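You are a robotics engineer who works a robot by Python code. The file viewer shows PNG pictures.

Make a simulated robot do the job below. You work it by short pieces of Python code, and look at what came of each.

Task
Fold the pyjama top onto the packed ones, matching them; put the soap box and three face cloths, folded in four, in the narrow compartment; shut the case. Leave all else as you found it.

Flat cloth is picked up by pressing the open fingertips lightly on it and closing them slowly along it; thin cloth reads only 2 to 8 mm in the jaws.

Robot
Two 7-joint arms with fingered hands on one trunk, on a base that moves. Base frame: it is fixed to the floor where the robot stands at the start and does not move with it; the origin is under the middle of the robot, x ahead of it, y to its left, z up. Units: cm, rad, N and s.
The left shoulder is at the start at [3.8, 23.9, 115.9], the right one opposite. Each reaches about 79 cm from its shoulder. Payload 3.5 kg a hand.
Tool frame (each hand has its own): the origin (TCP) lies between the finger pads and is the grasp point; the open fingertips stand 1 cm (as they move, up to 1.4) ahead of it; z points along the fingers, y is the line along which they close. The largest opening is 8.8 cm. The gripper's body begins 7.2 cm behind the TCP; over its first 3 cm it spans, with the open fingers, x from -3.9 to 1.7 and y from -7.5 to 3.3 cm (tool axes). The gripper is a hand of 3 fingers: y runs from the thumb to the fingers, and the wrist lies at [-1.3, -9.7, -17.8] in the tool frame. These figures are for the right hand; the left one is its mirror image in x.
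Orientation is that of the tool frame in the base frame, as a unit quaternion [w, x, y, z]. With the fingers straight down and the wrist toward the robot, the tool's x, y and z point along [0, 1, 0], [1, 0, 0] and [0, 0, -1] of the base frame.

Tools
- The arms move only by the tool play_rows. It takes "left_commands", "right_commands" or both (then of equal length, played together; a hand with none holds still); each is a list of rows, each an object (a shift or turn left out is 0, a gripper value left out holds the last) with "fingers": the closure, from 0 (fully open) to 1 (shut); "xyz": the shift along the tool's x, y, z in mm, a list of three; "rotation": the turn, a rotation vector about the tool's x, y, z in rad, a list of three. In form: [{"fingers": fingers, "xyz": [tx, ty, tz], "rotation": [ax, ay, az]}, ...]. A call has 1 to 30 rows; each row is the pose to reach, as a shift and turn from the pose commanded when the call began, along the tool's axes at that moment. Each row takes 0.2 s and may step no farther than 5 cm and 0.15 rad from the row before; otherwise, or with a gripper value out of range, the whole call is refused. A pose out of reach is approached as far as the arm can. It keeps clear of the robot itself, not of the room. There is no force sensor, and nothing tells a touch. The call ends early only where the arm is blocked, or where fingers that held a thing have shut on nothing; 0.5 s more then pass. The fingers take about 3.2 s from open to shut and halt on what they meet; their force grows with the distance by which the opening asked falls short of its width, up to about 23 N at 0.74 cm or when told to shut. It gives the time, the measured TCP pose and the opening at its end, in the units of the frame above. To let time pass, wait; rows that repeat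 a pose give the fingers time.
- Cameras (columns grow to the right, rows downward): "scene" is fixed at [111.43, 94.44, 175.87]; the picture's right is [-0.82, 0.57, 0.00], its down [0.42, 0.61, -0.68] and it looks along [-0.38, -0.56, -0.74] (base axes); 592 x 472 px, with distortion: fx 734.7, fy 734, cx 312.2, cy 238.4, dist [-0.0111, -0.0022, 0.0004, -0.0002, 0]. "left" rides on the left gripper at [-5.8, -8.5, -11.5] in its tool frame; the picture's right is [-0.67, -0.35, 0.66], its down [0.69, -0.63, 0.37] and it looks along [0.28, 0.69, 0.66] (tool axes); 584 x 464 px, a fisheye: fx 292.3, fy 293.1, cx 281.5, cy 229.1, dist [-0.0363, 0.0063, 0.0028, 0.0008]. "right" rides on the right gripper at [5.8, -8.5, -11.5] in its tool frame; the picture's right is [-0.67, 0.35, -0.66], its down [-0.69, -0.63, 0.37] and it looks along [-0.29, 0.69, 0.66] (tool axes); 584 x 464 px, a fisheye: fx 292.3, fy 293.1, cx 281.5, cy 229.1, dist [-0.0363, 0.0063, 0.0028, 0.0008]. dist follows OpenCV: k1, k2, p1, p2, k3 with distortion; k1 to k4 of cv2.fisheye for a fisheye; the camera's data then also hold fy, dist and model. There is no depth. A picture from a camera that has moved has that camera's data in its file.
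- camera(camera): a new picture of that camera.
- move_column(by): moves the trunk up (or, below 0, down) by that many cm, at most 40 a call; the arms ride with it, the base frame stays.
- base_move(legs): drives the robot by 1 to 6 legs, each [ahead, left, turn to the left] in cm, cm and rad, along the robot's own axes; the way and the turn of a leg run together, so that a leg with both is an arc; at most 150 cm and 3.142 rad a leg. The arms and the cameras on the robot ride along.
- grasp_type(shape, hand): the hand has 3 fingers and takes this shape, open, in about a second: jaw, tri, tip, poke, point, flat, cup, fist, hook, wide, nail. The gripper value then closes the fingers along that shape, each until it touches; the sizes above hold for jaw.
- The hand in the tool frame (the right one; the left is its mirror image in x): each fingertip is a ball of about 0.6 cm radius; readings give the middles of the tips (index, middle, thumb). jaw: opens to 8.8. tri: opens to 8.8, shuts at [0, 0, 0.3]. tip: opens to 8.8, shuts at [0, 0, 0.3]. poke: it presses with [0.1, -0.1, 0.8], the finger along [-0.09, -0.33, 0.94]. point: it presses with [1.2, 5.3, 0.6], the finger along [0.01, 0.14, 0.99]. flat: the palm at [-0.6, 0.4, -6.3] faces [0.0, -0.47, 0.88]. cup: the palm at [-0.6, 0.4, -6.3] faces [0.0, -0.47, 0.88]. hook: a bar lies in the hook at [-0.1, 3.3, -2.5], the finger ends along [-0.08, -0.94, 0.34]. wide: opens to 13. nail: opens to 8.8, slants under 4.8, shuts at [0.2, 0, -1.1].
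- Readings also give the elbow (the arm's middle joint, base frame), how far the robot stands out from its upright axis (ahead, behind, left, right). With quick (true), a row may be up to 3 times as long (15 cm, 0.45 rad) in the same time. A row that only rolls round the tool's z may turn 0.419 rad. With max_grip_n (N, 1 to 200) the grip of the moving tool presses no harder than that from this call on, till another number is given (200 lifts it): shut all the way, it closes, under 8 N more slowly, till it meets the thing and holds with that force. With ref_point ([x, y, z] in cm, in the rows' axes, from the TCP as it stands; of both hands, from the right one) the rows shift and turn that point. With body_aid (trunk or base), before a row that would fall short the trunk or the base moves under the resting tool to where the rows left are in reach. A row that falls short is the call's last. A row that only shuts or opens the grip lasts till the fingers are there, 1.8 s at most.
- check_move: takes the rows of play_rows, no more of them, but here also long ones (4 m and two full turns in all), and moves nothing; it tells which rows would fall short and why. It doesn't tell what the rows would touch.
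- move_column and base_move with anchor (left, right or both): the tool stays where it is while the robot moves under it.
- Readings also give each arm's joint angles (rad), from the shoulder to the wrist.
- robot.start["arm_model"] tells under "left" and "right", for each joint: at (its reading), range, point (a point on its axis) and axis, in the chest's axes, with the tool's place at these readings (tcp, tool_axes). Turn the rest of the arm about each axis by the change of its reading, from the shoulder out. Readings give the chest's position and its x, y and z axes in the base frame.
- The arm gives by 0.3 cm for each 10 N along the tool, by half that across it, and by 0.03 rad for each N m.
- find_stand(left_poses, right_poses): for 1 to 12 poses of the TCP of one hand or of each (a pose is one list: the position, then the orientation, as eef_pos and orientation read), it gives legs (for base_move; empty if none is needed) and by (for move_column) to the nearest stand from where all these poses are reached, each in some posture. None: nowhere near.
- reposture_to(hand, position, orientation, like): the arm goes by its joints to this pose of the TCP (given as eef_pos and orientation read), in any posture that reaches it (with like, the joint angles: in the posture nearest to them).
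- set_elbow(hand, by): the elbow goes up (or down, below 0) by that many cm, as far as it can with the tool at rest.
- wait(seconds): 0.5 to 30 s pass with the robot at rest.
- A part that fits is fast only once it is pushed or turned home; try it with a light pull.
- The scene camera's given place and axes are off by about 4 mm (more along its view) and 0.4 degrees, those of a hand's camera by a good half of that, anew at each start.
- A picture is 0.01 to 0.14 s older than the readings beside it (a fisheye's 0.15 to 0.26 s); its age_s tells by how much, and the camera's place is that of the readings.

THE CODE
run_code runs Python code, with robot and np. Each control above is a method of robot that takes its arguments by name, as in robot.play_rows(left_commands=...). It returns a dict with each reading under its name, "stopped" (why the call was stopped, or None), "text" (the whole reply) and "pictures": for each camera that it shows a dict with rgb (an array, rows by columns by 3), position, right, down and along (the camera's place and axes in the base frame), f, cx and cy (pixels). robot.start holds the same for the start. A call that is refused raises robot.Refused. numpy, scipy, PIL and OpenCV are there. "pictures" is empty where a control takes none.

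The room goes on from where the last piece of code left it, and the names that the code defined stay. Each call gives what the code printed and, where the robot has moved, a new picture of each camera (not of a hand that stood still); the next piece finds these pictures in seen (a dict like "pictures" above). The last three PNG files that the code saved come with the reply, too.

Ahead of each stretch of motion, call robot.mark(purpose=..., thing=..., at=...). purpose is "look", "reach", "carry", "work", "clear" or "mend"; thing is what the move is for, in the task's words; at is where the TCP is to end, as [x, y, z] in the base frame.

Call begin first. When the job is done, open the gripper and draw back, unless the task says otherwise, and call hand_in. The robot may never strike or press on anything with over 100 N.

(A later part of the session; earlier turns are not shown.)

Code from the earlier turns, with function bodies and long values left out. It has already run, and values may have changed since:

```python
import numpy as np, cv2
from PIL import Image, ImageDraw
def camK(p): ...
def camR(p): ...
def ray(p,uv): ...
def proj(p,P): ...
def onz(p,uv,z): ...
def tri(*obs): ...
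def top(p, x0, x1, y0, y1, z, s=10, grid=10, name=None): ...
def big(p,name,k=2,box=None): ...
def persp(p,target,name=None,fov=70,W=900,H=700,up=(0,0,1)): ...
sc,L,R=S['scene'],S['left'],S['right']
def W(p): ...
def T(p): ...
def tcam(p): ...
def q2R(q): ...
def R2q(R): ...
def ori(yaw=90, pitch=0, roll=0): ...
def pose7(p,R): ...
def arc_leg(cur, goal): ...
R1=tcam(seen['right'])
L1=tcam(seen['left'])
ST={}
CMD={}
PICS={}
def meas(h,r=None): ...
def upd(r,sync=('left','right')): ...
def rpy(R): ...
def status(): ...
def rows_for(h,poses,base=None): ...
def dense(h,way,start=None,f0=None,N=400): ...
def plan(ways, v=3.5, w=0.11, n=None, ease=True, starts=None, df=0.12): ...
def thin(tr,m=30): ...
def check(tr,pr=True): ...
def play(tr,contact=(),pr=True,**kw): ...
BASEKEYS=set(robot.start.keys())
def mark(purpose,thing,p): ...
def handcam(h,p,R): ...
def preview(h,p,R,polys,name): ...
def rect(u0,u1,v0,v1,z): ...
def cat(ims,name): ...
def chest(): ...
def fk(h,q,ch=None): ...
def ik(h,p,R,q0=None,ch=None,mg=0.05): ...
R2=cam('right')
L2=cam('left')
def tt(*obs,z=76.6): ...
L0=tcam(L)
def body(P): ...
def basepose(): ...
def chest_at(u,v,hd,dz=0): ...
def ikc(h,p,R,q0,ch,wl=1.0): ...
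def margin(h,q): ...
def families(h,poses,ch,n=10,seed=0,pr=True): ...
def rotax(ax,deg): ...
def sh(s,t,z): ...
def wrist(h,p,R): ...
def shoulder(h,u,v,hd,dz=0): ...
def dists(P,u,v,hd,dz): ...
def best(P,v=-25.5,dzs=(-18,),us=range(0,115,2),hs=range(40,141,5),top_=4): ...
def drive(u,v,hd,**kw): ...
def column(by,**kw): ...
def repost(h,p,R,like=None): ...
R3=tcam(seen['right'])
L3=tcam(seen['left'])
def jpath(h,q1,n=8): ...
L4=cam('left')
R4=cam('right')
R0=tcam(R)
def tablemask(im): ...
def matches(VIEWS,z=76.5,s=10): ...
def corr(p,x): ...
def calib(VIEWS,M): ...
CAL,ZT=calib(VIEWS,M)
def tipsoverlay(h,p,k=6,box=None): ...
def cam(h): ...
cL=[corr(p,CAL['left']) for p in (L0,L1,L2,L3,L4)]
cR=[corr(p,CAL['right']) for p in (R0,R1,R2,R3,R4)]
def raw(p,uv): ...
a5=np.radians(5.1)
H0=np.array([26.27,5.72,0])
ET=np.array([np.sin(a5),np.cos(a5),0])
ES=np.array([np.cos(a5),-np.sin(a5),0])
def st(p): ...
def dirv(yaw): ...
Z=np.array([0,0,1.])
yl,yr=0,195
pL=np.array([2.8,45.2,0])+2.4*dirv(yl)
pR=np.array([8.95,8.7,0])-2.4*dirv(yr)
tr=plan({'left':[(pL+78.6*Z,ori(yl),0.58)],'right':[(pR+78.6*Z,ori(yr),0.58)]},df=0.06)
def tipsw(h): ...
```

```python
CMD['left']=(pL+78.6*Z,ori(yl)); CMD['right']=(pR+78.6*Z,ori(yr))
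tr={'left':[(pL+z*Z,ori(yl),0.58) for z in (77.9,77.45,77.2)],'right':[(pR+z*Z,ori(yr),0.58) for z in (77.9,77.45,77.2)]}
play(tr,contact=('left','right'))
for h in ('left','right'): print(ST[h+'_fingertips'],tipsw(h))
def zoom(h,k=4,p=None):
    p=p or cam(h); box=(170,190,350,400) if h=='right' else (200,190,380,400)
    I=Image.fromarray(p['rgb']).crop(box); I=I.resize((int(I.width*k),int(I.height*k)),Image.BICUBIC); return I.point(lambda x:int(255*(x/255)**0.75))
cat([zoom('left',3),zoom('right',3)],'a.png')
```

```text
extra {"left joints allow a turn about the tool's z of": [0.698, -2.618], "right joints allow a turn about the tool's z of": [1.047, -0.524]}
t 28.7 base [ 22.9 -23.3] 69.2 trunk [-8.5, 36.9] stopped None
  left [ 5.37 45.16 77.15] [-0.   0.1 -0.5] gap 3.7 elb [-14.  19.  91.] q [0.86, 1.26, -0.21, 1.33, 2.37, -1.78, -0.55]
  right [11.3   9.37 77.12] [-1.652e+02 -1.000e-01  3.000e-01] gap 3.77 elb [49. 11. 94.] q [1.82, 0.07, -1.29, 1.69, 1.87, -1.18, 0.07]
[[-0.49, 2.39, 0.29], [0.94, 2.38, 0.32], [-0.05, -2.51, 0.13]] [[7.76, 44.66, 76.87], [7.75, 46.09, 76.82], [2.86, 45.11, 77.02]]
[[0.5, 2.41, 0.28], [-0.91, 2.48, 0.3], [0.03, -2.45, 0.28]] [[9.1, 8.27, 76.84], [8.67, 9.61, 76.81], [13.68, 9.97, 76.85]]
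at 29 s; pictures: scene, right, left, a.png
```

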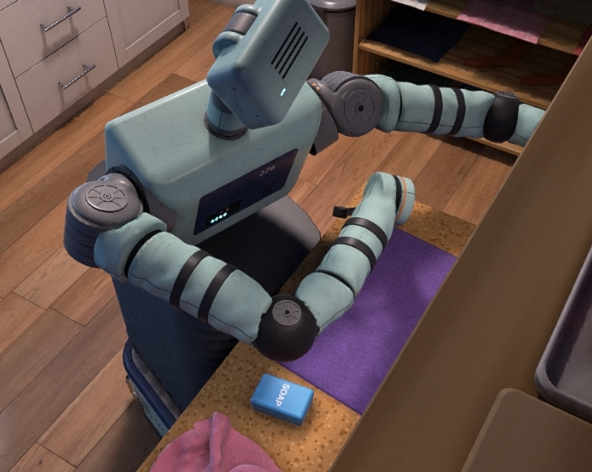

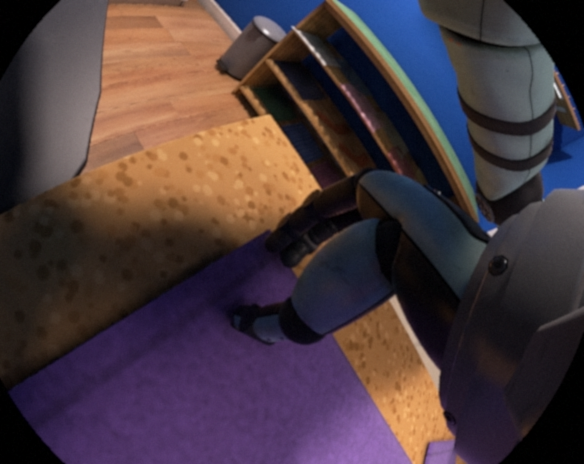

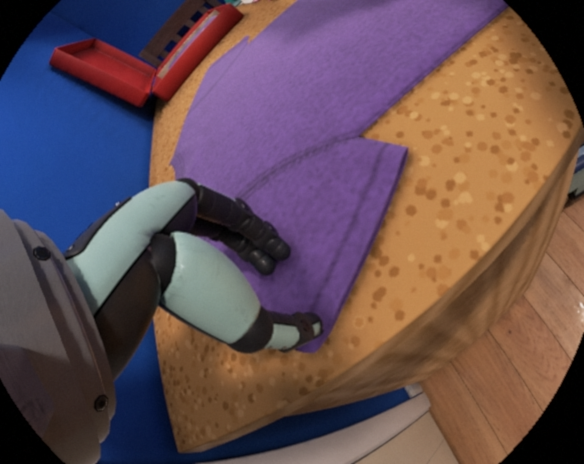

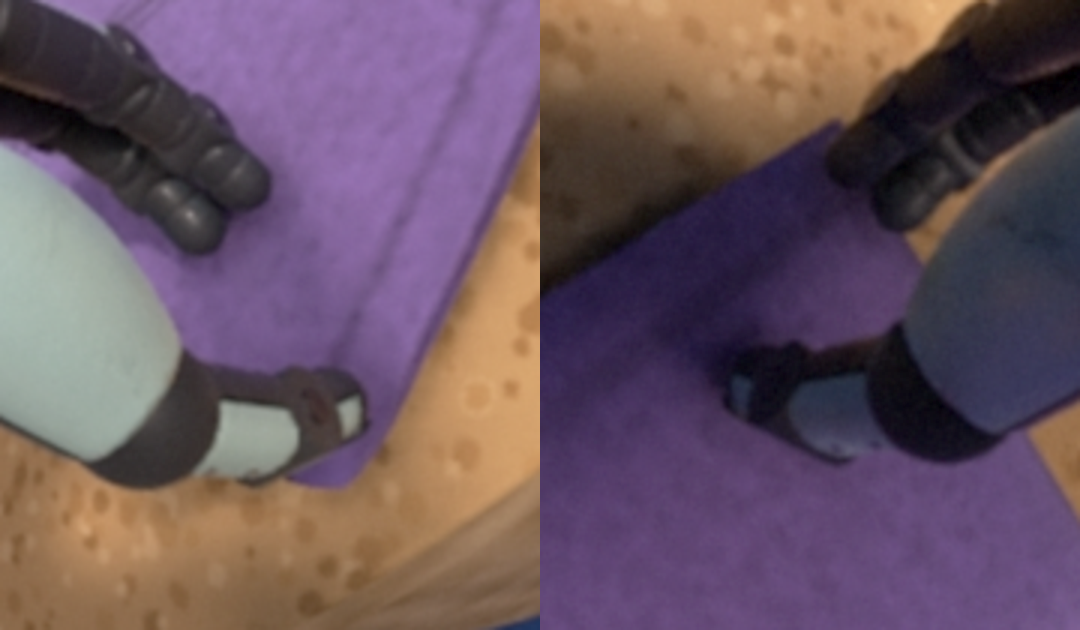

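```python
zp=76.95
tr={'left':[(pL+zp*Z,ori(yl),0.58)],'right':[(pR+zp*Z,ori(yr),0.58)]}
play(tr,contact=('left','right'))
for h in ('left','right'): print(ST[h+'_fingertips'],tipsw(h))
```

```text
extra {"left joints allow a turn about the tool's z of": [0.698, -2.618], "right joints allow a turn about the tool's z of": [1.047, -0.524]}
t 29.4 base [ 22.9 -23.3] 69.2 trunk [-8.5, 36.9] stopped None
  left [ 5.39 45.14 77.11] [-0.   0.1 -0.4] gap 3.74 elb [-14.  19.  91.] q [0.86, 1.25, -0.21, 1.32, 2.37, -1.78, -0.55]
  right [11.29  9.37 77.1 ] [-165.2    0.     0.3] gap 3.7 elb [49. 11. 94.] q [1.81, 0.07, -1.29, 1.69, 1.87, -1.17, 0.06]
[[-0.49, 2.39, 0.29], [0.94, 2.38, 0.32], [-0.05, -2.51, 0.13]] [[7.78, 44.64, 76.83], [7.77, 46.07, 76.79], [2.88, 45.09, 76.98]]
[[0.44, 2.36, 0.38], [-0.91, 2.48, 0.3], [0.03, -2.45, 0.28]] [[9.13, 8.34, 76.72], [8.66, 9.62, 76.8], [13.67, 9.97, 76.82]]
at 29 s; pictures: scene
```

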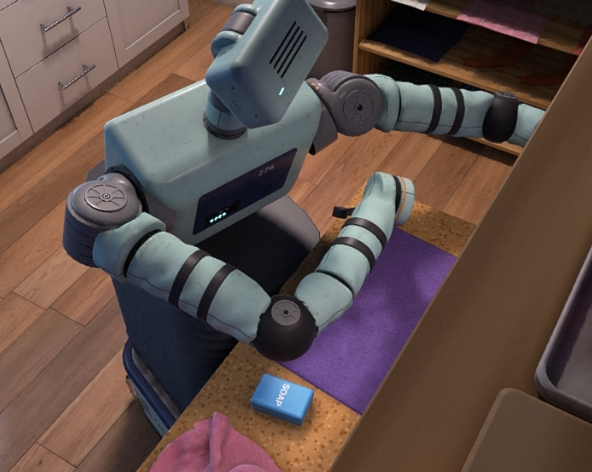

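```python
def closing(p,R,f0,shift,n=9,hold=2):
    y=R[:,1].copy(); y[2]=0; y/=np.linalg.norm(y)
    out=[]
    for i in range(1,n+hold+1):
        s=min(1,i/n); out.append((np.array(p,float)+y*shift*s,R,f0+(1-f0)*s))
    return out
zp=77.05
tr={'left':closing(pL+zp*Z,ori(yl),0.58,1.5),'right':closing(pR+zp*Z,ori(yr),0.58,-1.5)}
mark('reach','pyjama top, left sleeve and hem corner',tr['left'][-1][0])
play(tr,contact=('left','right'))
for h in ('left','right'): print(ST[h+'_fingertips'],tipsw(h))
cat([zoom('left',3),zoom('right',3)],'a.png')
```

```text
extra {"left joints allow a turn about the tool's z of": [0.873, -2.618], "right joints allow a turn about the tool's z of": [1.222, -0.698]}
t 32.1 base [ 22.9 -23.3] 69.0 trunk [-8.5, 36.9] stopped None
  left [ 6.89 45.09 77.07] [-0.   0.1 -0.5] gap 0.55 elb [-13.  20.  91.] q [0.88, 1.24, -0.22, 1.34, 2.35, -1.76, -0.52]
  right [12.75  9.7  77.12] [-1.652e+02 -1.000e-01  2.000e-01] gap 0.0 elb [50. 11. 94.] q [1.8, 0.11, -1.28, 1.72, 1.88, -1.18, 0.05]
[[-0.42, 0.92, 0.38], [1.0, 0.49, 0.09], [-0.11, -0.05, -0.07]] [[7.81, 44.66, 76.69], [7.38, 46.09, 76.97], [6.84, 44.98, 77.14]]
[[0.51, 0.33, 0.28], [-0.86, 0.31, 0.34], [-0.1, -0.3, 0.18]] [[12.56, 9.12, 76.84], [12.23, 10.45, 76.78], [13.01, 9.87, 76.94]]
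at 32 s; pictures: scene, right, left, a.png
```

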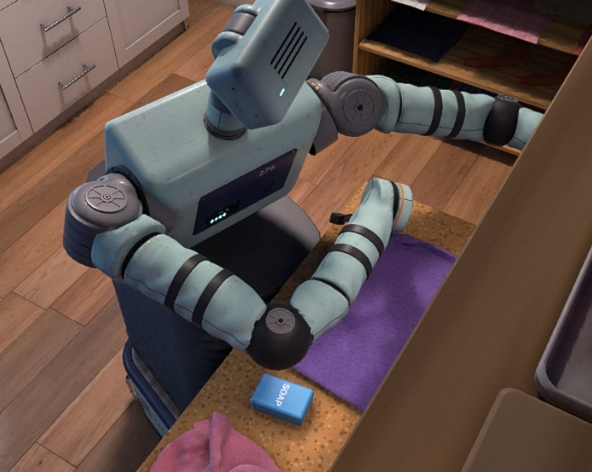

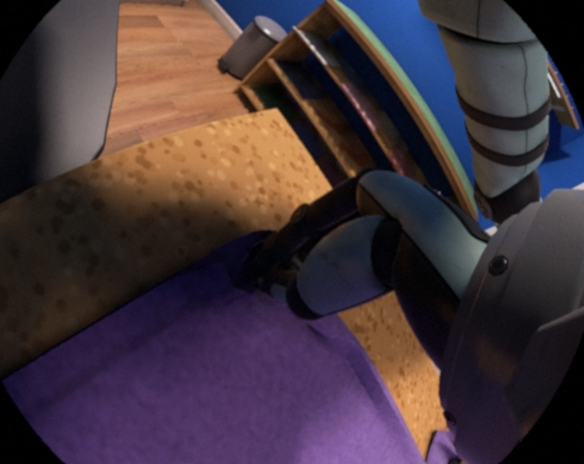

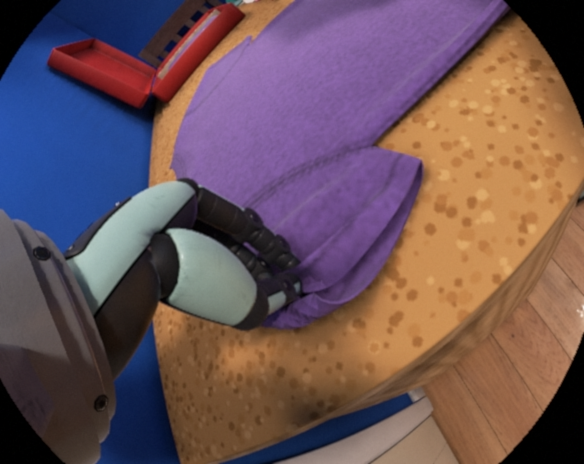

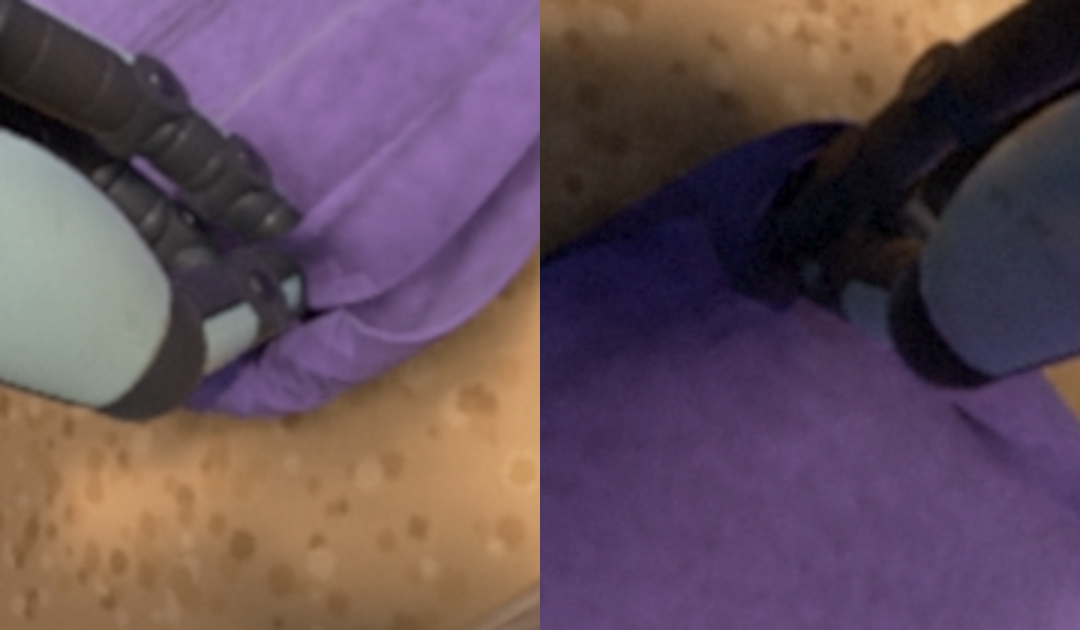

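```python
print(st(CMD['left'][0]),st(CMD['right'][0]))
tr=plan({'left':[(sh(-20.5,37.6,81.5),ori(0,0),1)],'right':[(sh(-13.0,2.8,79.6),ori(190,0),1)]},v=1.5)
mark('work','pyjama top, fold left side in',sh(2,37.6,79.5))
play(tr)
for h in ('left','right'): print(ST[h+'_fingertips'],tipsw(h))
cat([zoom('left',3),zoom('right',3)],'a.png')
```

```text
(-23.0, 37.6) (-13.9, 2.8)
OFF left [-0.57  0.02 -1.42]
extra {"left joints allow a turn about the tool's z of": [0.698, -2.618], "right joints allow a turn about the tool's z of": [1.047, -0.873], 'stopped in row 4 (right hand)': 'the held thing left the tool; the commanded pose is now the measured one'}
ENDED EARLY stopped in row 4 (right hand): the held thing left the tool; the commanded pose is now the measured one
t 33.1 base [ 22.9 -23.3] 69.2 trunk [-8.5, 36.9] stopped stopped in row 4 (right hand): the held thing left the tool; the commanded pose is now the measured one
  left [ 8.62 45.01 80.08] [-0.   0.1 -0.5] gap 0.52 elb [-13.  21.  92.] q [0.95, 1.26, -0.26, 1.38, 2.37, -1.78, -0.43]
  right [13.37  9.7  78.67] [-168.7   -0.2    0.3] gap 0.0 elb [51. 11. 95.] q [1.84, 0.15, -1.27, 1.78, 1.86, -1.17, 0.16]
[[-0.22, 0.95, 0.32], [1.0, 0.25, 0.11], [-0.04, -0.08, -0.11]] [[9.57, 44.79, 79.76], [8.87, 46.01, 79.96], [8.54, 44.98, 80.19]]
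[[0.59, -0.23, 0.23], [-0.97, -0.01, 0.35], [-0.18, 0.29, 0.23]] [[13.71, 9.16, 78.44], [13.19, 10.65, 78.31], [13.05, 9.81, 78.44]]
at 33 s; pictures: scene, right, left, a.png
```

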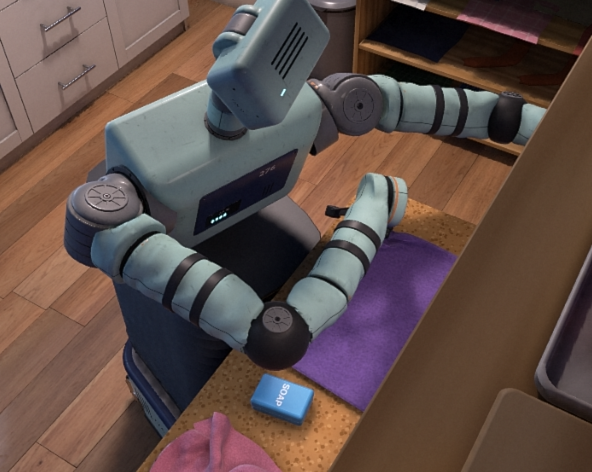

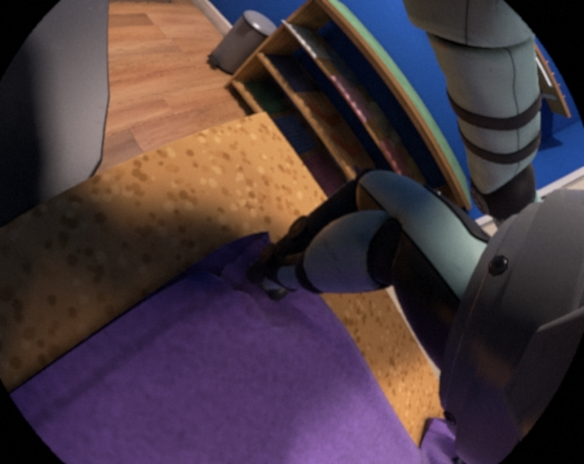

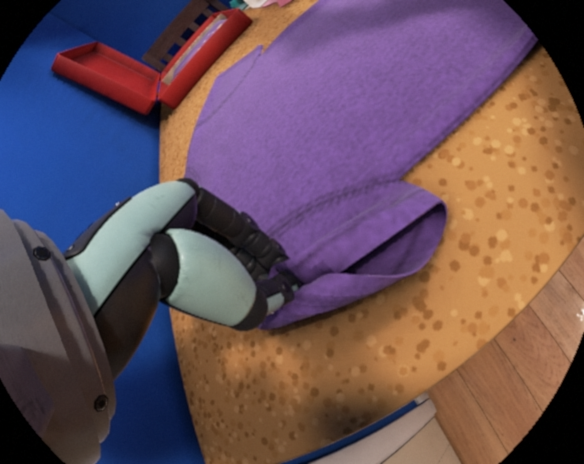

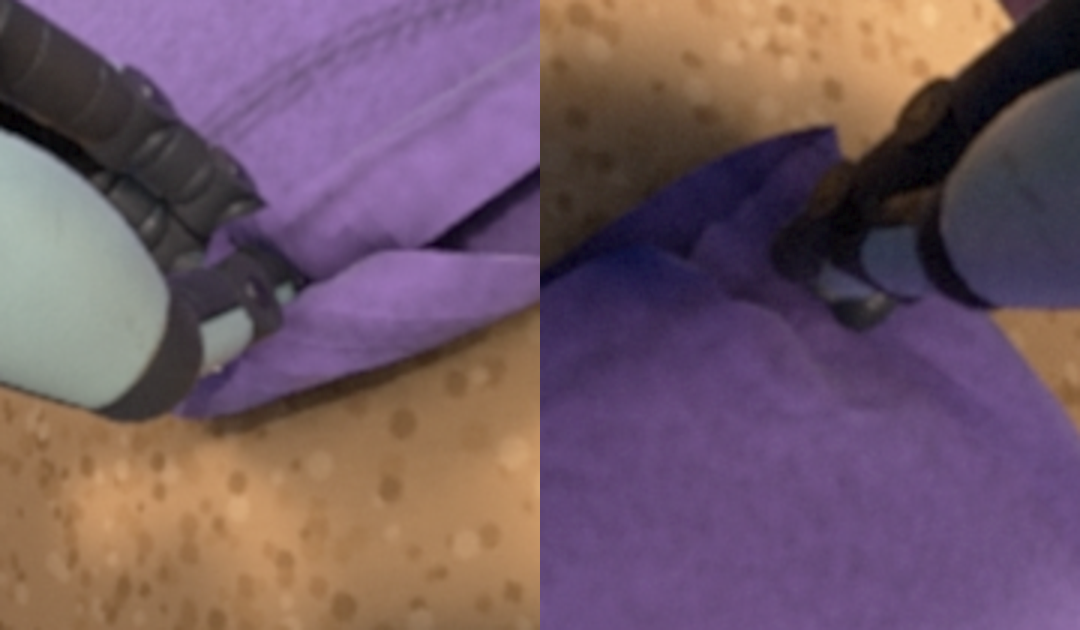

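```python
mark('mend','pyjama top, left hem corner',[11,9.5,80])
tr=plan({'right':[([11.2,9.6,80.5],ori(190),0.38)]},df=0.07); play(tr)
p=cam('right'); I=top(p,2,26,0,24,76.6,s=30,grid=2); I=I.point(lambda x:int(255*(x/255)**0.6)); cat([I,zoom('right',3.4,p)],'a.png')
print(ST['right_fingertips'],tipsw('right'))
```

```text
extra {"right joints allow a turn about the tool's z of": [0.698, -0.698]}
t 35.8 base [ 22.9 -23.3] 69.2 trunk [-8.5, 36.9] stopped None
  left [ 8.64 45.01 80.04] [-0.   0.1 -0.5] gap 0.52 elb [-13.  21.  92.] q [0.95, 1.26, -0.26, 1.38, 2.37, -1.78, -0.43]
  right [11.17  9.61 80.49] [-1.7e+02 -1.0e-01 -1.0e-01] gap 5.22 elb [49. 12. 97.] q [1.9, 0.1, -1.25, 1.74, 1.87, -1.17, 0.21]
[[0.5, 3.25, 0.32], [-0.99, 3.26, 0.23], [0.06, -3.31, 0.15]] [[8.06, 8.55, 80.16], [7.79, 10.02, 80.26], [14.44, 10.12, 80.35]]
at 36 s; pictures: scene, right, a.png
```

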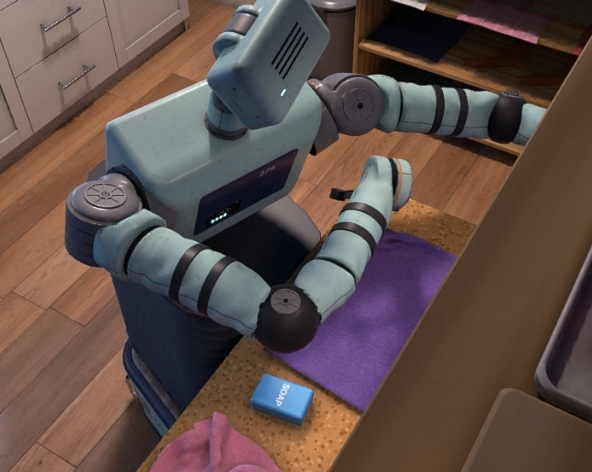

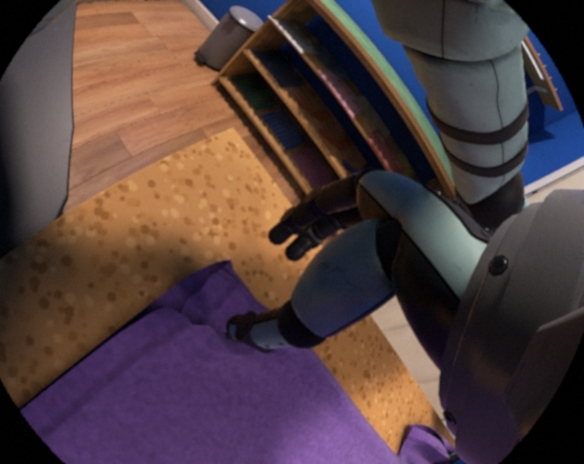

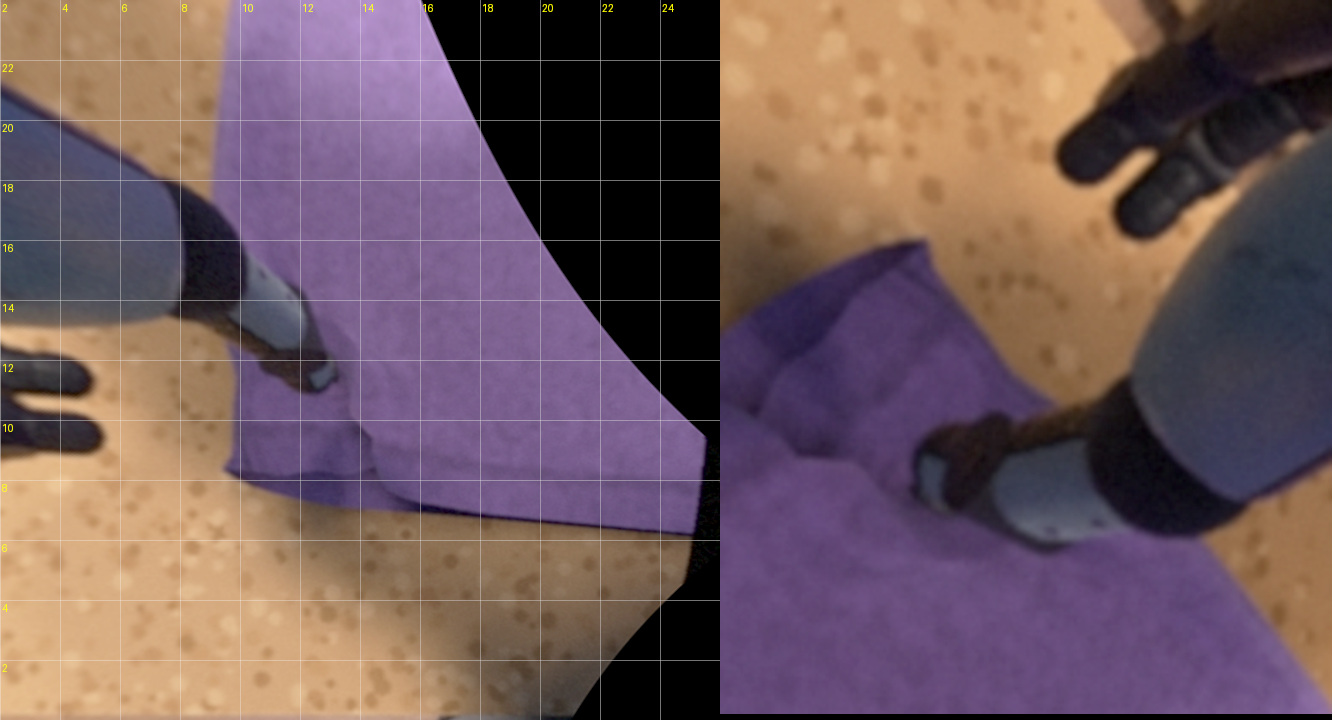

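```python
yr=185; pR=np.array([12.7,10.7,0])
tr=plan({'right':[(pR+78.2*Z,ori(yr),0.38),(pR+77.15*Z,ori(yr),0.38)]},v=1.2)
tr['right']+=closing(pR+77.15*Z,ori(yr),0.38,-1.2,n=13,hold=3)
mark('mend','pyjama top, left hem corner',tr['right'][-1][0])
play(tr,contact=('right',),max_grip_n=12)
print(ST['right_fingertips'],tipsw('right'))
def tipgap(h):
    t=np.array(ST[h+'_fingertips']); return np.linalg.norm(t[:2]-t[2],axis=1).round(2)
print(tipgap('right'),tipgap('left'))
cat([zoom('right',4)],'a.png')
```

```text
extra {"right joints allow a turn about the tool's z of": [1.222, -1.047]}
t 41.4 base [ 22.9 -23.3] 69.2 trunk [-8.5, 36.9] stopped None
  left [ 8.64 45.01 80.03] [-0.   0.1 -0.5] gap 0.52 elb [-13.  21.  92.] q [0.95, 1.26, -0.26, 1.38, 2.37, -1.78, -0.43]
  right [13.84 10.8  77.15] [-175.1    0.3    0. ] gap 0.85 elb [52. 11. 95.] q [1.82, 0.18, -1.31, 1.8, 1.74, -1.12, 0.27]
[[0.54, 1.03, 0.33], [-0.93, 0.85, 0.17], [0.05, -0.42, 0.18]] [[12.86, 10.17, 76.82], [12.91, 11.65, 76.98], [14.26, 10.79, 76.97]]
[1.54 1.6 ] [1.13 1.11]
at 41 s; pictures: scene, right, a.png
```

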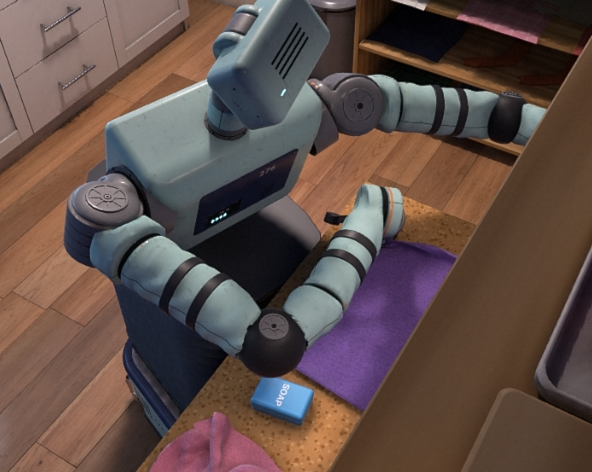

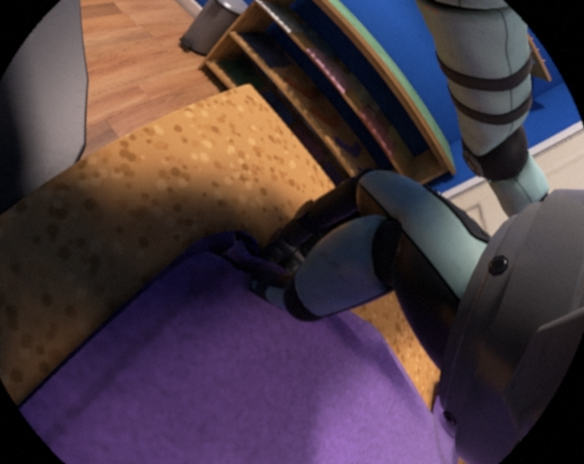

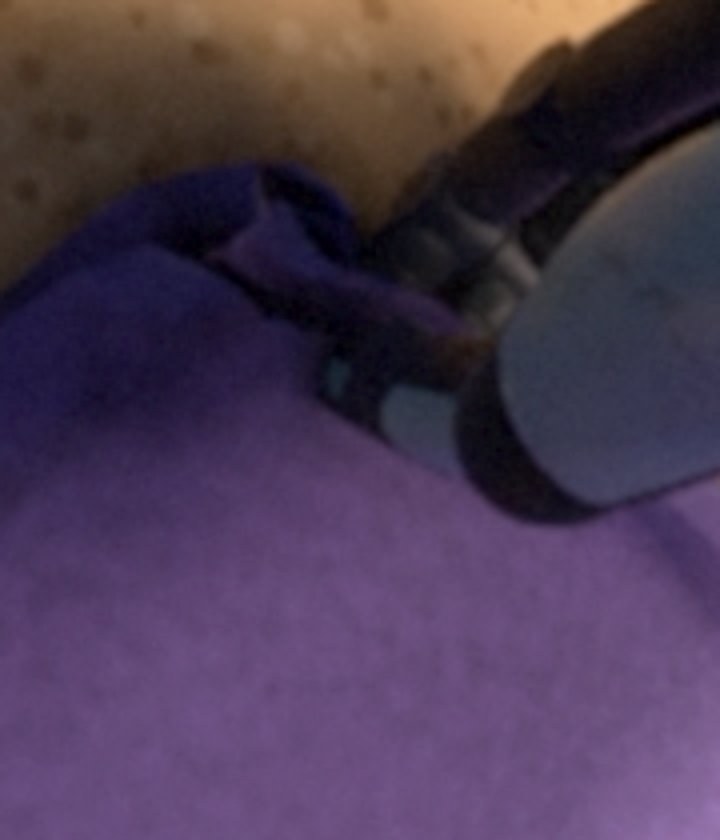

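```python
print(st(meas('right')[0]))
tr=plan({'left':[(sh(-15,37.6,84.5),ori(0,0),1),(sh(-8,37.6,86.5),ori(-3,-10),1),(sh(1,37.6,81.5),rotax(ES,8)@ori(-8,-30),1)],
         'right':[(sh(-11.5,3.9,78.6),ori(183,0),1),(sh(-9.7,3.9,79.4),ori(178,12),1),(sh(-7.2,3.9,79.0),ori(170,35),1)]},v=2.0,w=0.08)
check(tr)
mark('work','pyjama top, fold left side in',sh(1,37.6,81.5))
play(tr)
print(tipgap('right'),tipgap('left'))
pl_,pr2=cam('left'),cam('right')
def gam(I,g=0.7): return I.point(lambda x:int(255*(x/255)**g))
cat([gam(top(pl_,5,45,0,60,76.8,s=14,grid=5)),gam(top(pr2,5,45,0,60,76.8,s=14,grid=5))],'a.png')
```

```text
(-12.8, 4.0)
check: every row is in reach | left fingertips at the last pose, as now bent (base frame): [[52.5, 64.9, 80.7], [51.8, 65.9, 81.3], [51.9, 64.9, 81.6]] | right fingertips at the last pose, as now bent (base frame): [[54.9, 29.7, 79.3], [54.7, 31.1, 79.3], [56.0, 30.4, 78.7]]
extra {"left joints allow a turn about the tool's z of": [0.873, -2.618], "right joints allow a turn about the tool's z of": [1.396, -0.175]}
t 45.8 base [ 22.9 -23.4] 69.0 trunk [-8.5, 36.9] stopped None
  left [30.98 42.92 81.72] [ -7.9 -30.4   8.1] gap 0.22 elb [ 7. 28. 96.] q [1.63, 0.77, -0.88, 1.31, 1.96, -2.03, 0.14]
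  right [19.8  10.06 79.07] [170.1  34.7   0. ] gap 0.78 elb [65.  1. 82.] q [1.25, 0.55, -1.15, 2.22, 1.19, -0.67, 0.22]
[1.48 1.54] [1.14 1.18]
at 46 s; pictures: scene, right, left, a.png
```

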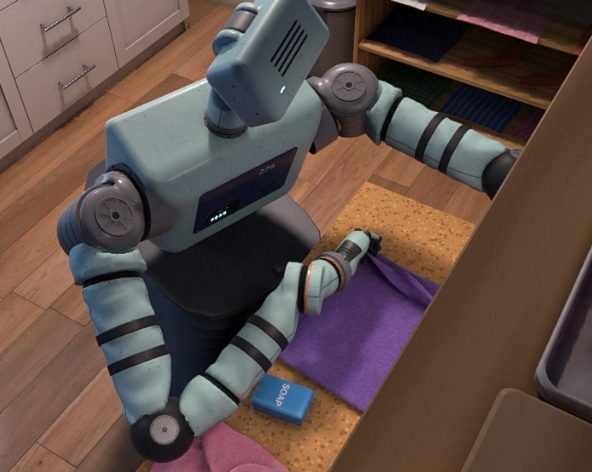

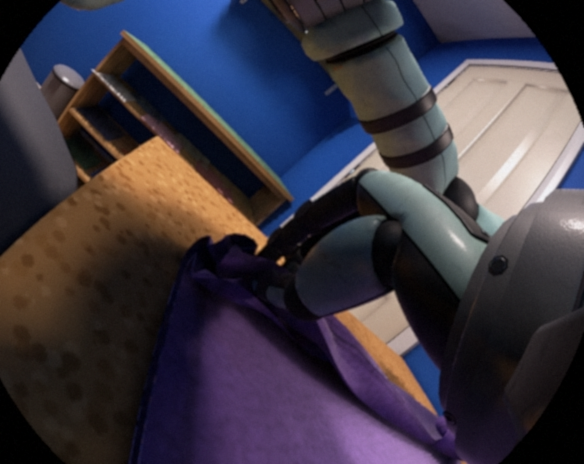

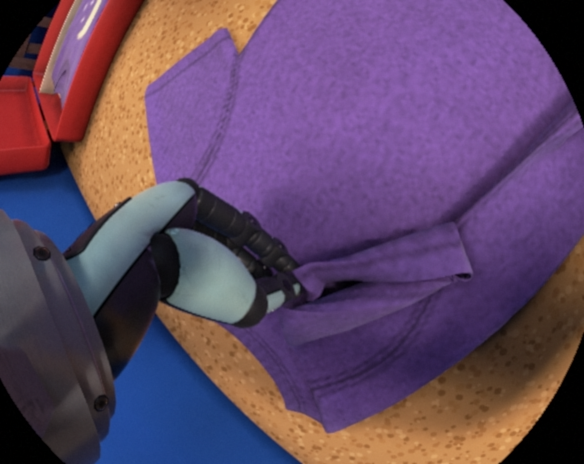

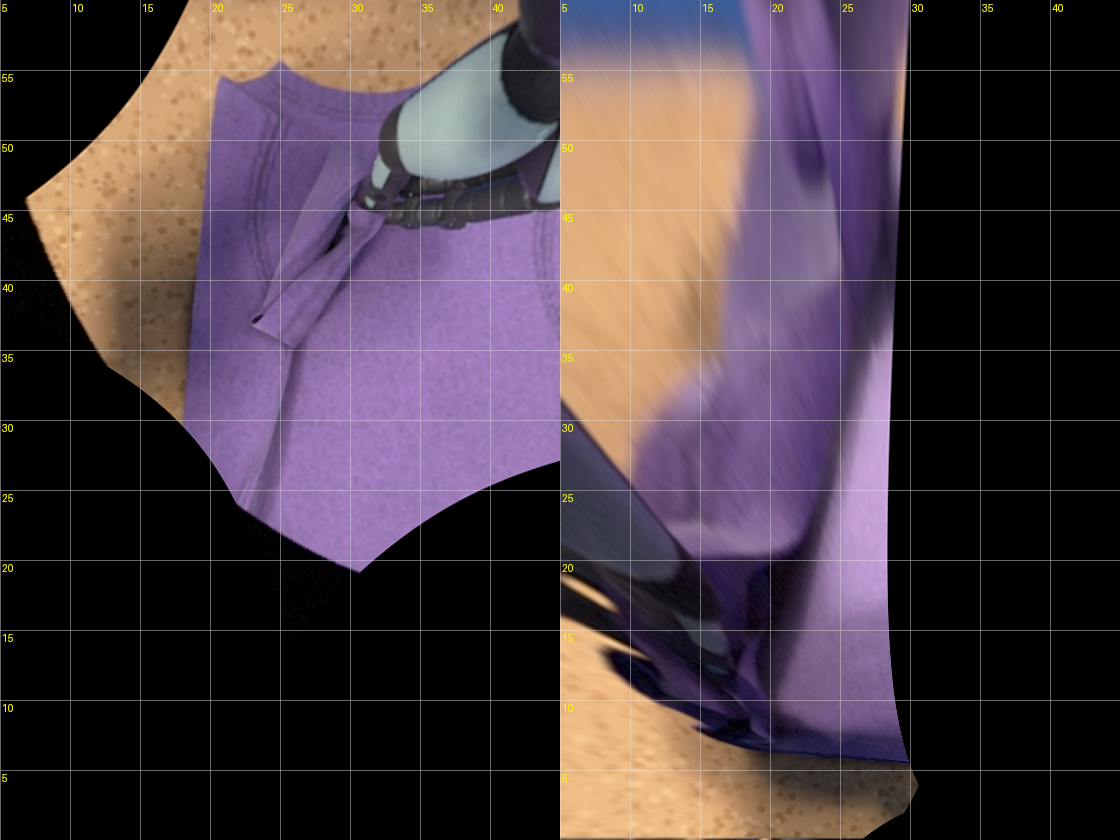

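```python
def elbow(h,by):
    r=robot.set_elbow(hand=h,by=float(by)); upd(r,sync=()); ex={k:v for k,v in r.items() if k not in BASEKEYS and 'allow' not in k}
    if ex: print(ex)
    status()
mark('work','pyjama top, fold left side in',sh(1,37.6,81.5))
elbow('right',16)
print(tipgap('right'),tipgap('left'))
big(cam('scene'),'a.png',3,(200,200,480,472))
cat([zoom('left',3),zoom('right',3)],'b.png')
```

```text
t 47.3 base [ 22.9 -23.3] 69.2 trunk [-8.5, 36.9] stopped None
  left [31.06 43.05 81.7 ] [ -7.9 -30.6   8.1] gap 0.22 elb [ 6. 28. 96.] q [1.63, 0.78, -0.88, 1.33, 1.97, -2.02, 0.15]
  right [19.86 10.21 79.17] [170.   35.2  -0.2] gap 0.78 elb [65.  8. 98.] q [1.81, 0.64, -1.66, 2.23, -0.1, -0.29, 1.62]
[1.48 1.54] [1.14 1.18]
at 48 s; pictures: scene, a.png, b.png
```

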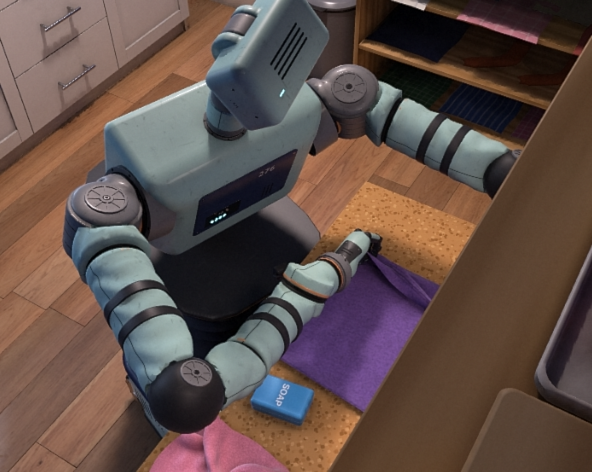

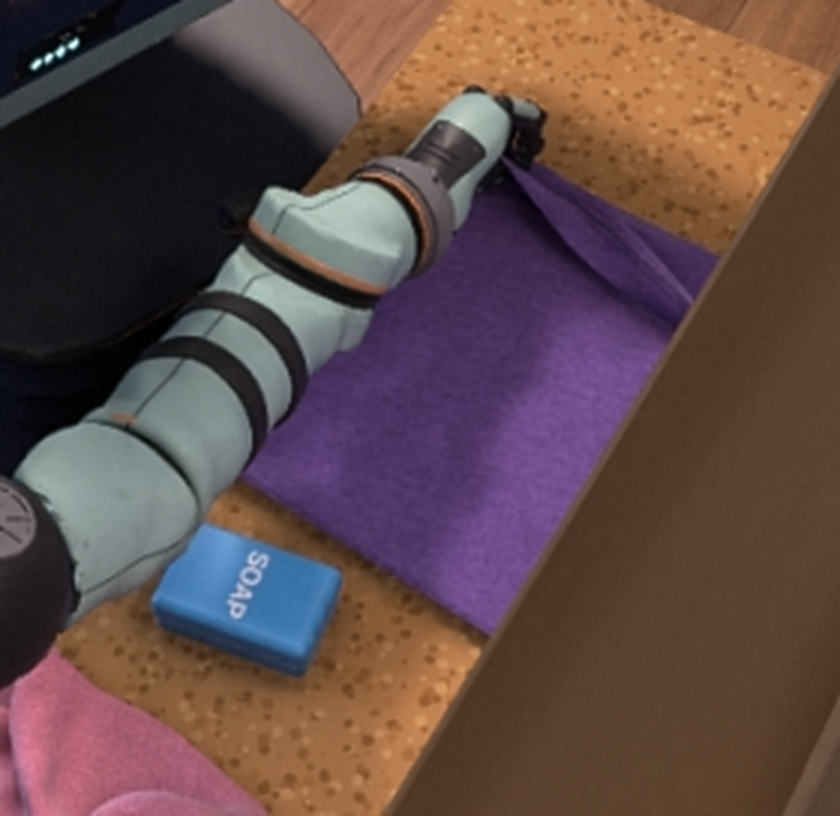

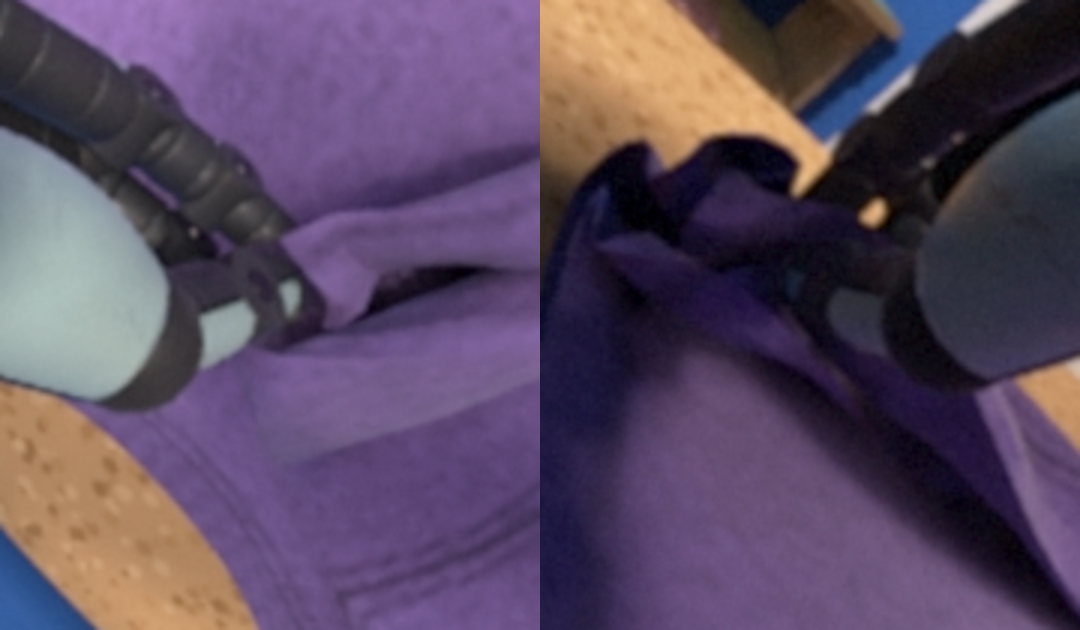

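```python
RL=rotax(ES,8)@ori(-8,-30); RR=ori(170,35)
CMD['left']=meas('left'); CMD['right']=meas('right')
tr=plan({'left':[(sh(2.5,37.6,80.3),RL,1),(sh(3.5,37.6,80.3),RL,0.72),(sh(8,37.6,82.5),RL,0.65),(sh(9,36,89),ori(5,-15),0.6)],
         'right':[(sh(-6.8,3.9,79.2),RR,1),(sh(-5.8,3.9,79.5),RR,0.72),(sh(-1.5,3.9,82),RR,0.65),(sh(2,5,88),ori(165,15),0.6)]},v=2.0,df=0.07)
check(tr)
mark('clear','pyjama top',sh(9,36,89))
play(tr)
pl_,pr2=cam('left'),cam('right')
cat([gam(top(pl_,5,45,0,60,77,s=14,grid=5)),gam(top(pr2,5,45,0,60,77,s=14,grid=5))],'a.png')
big(cam('scene'),'b.png',3,(200,200,480,472))
```

```text
check: every row is in reach | left fingertips at the last pose, as now bent (base frame): [[60.4, 66.0, 88.2], [59.2, 67.0, 88.5], [59.5, 65.8, 88.8]] | right fingertips at the last pose, as now bent (base frame): [[62.6, 33.8, 87.8], [62.6, 35.2, 87.8], [63.9, 34.4, 87.7]]
extra {"left joints allow a turn about the tool's z of": [0.698, -2.443], "right joints allow a turn about the tool's z of": [0.698, -3.142]}
t 54.7 base [ 22.9 -23.3] 69.2 trunk [-8.5, 36.9] stopped None
  left [37.95 40.78 88.74] [  4.9 -15.   -0. ] gap 3.37 elb [ 9. 28. 99.] q [1.74, 0.72, -0.79, 1.22, 2.08, -1.94, 0.34]
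  right [28.22 10.59 87.78] [1.65e+02 1.49e+01 1.00e-01] gap 3.33 elb [ 64.  -0. 120.] q [2.6, 0.87, -1.99, 2.36, 0.24, -0.04, 1.75]
at 55 s; pictures: scene, right, left, a.png, b.png
```

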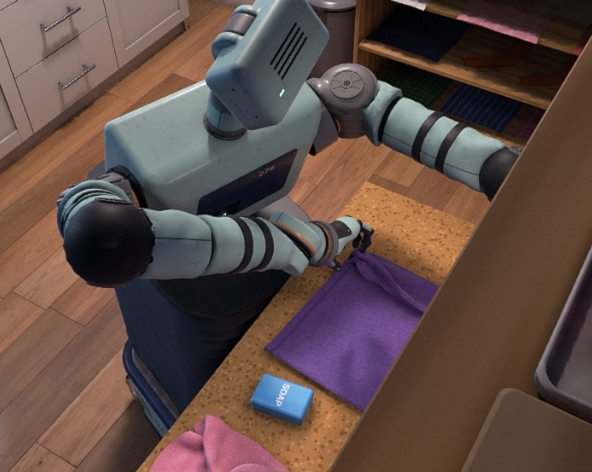

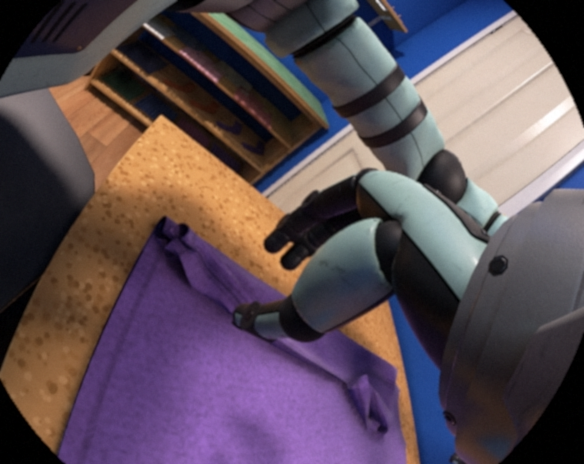

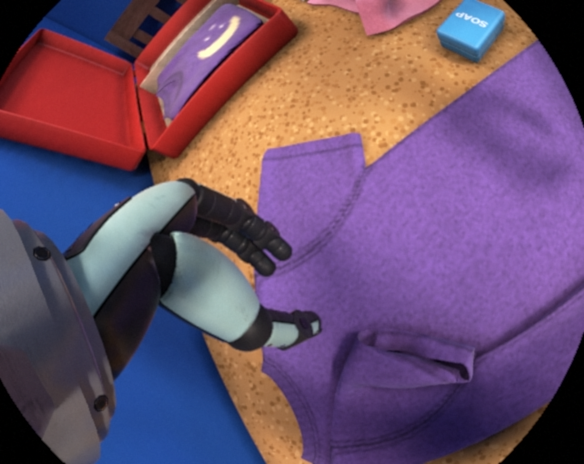

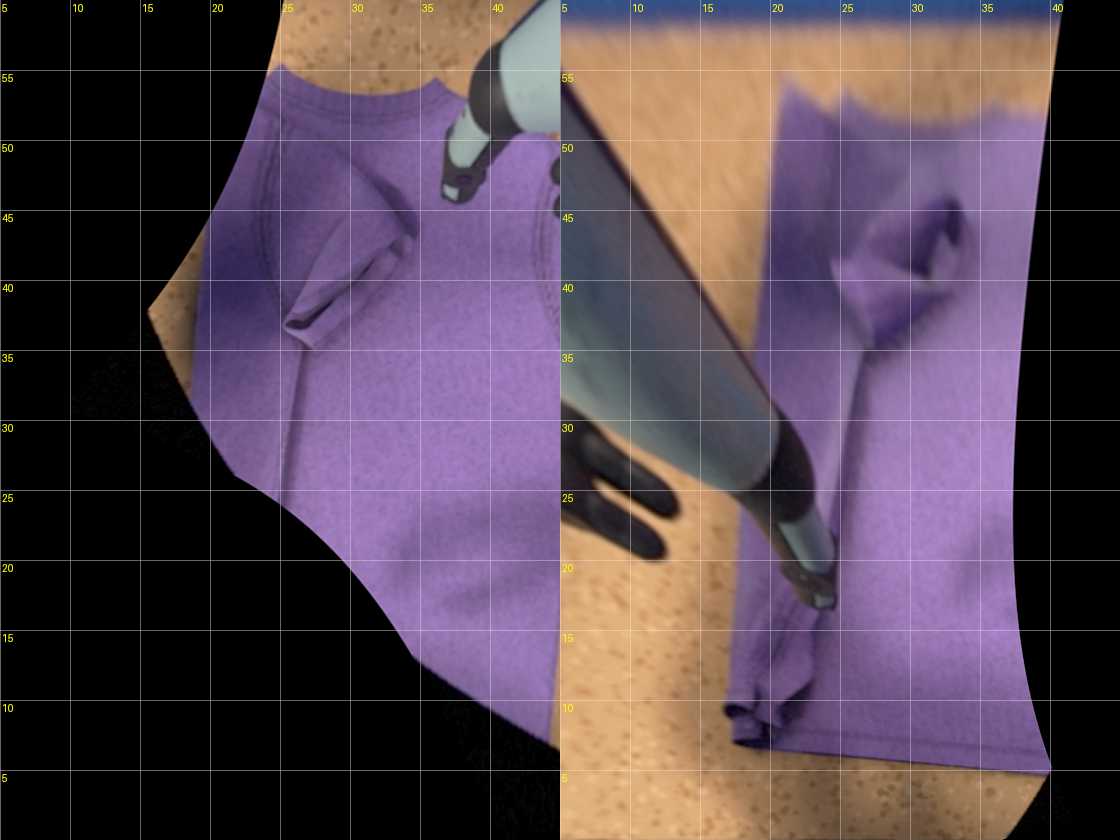

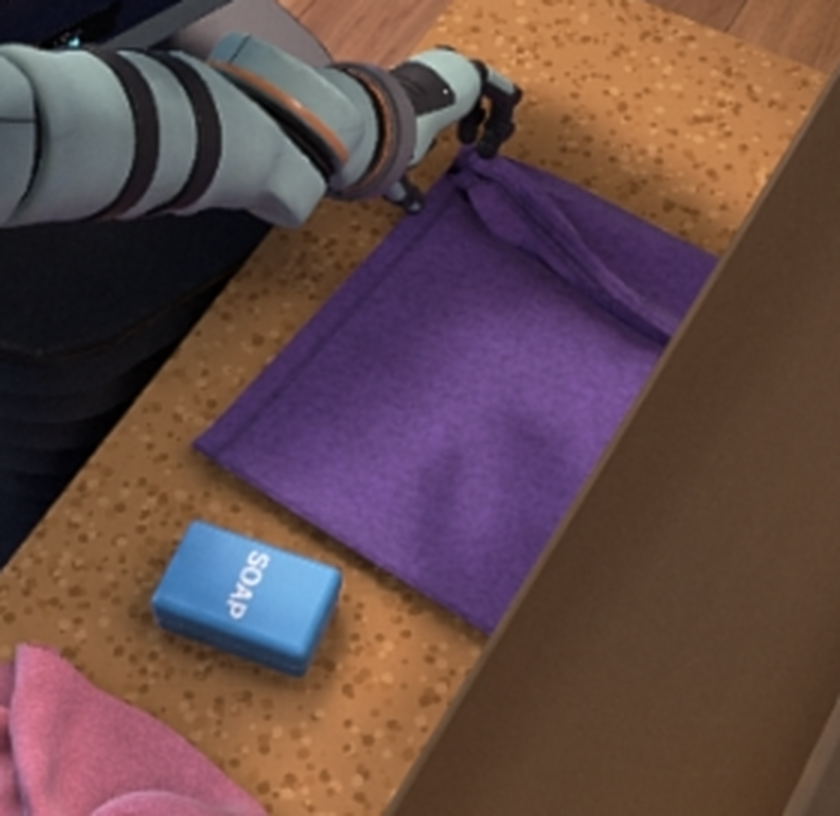

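```python
q=persp(pr2,[20,11,77.5],None,fov=40,W=700,H=700); q2=persp(PICS['scene'],[20,11,77.5],None,fov=10,W=700,H=700)
cat([gam(Image.fromarray(q['rgb']),0.55),gam(Image.fromarray(q2['rgb']),0.55)],'a.png')
q=persp(pl_,[30,41,77.5],None,fov=45,W=700,H=700); q2=persp(pr2,[30,41,77.5],None,fov=28,W=700,H=700)
cat([gam(Image.fromarray(q['rgb']),0.7),gam(Image.fromarray(q2['rgb']),0.7)],'b.png')
gam(top(PICS['scene'],10,65,-2,26,76.6,s=20,grid=2)).save('c.png')
```

```text
at 55 s; pictures: a.png, b.png, c.png
```

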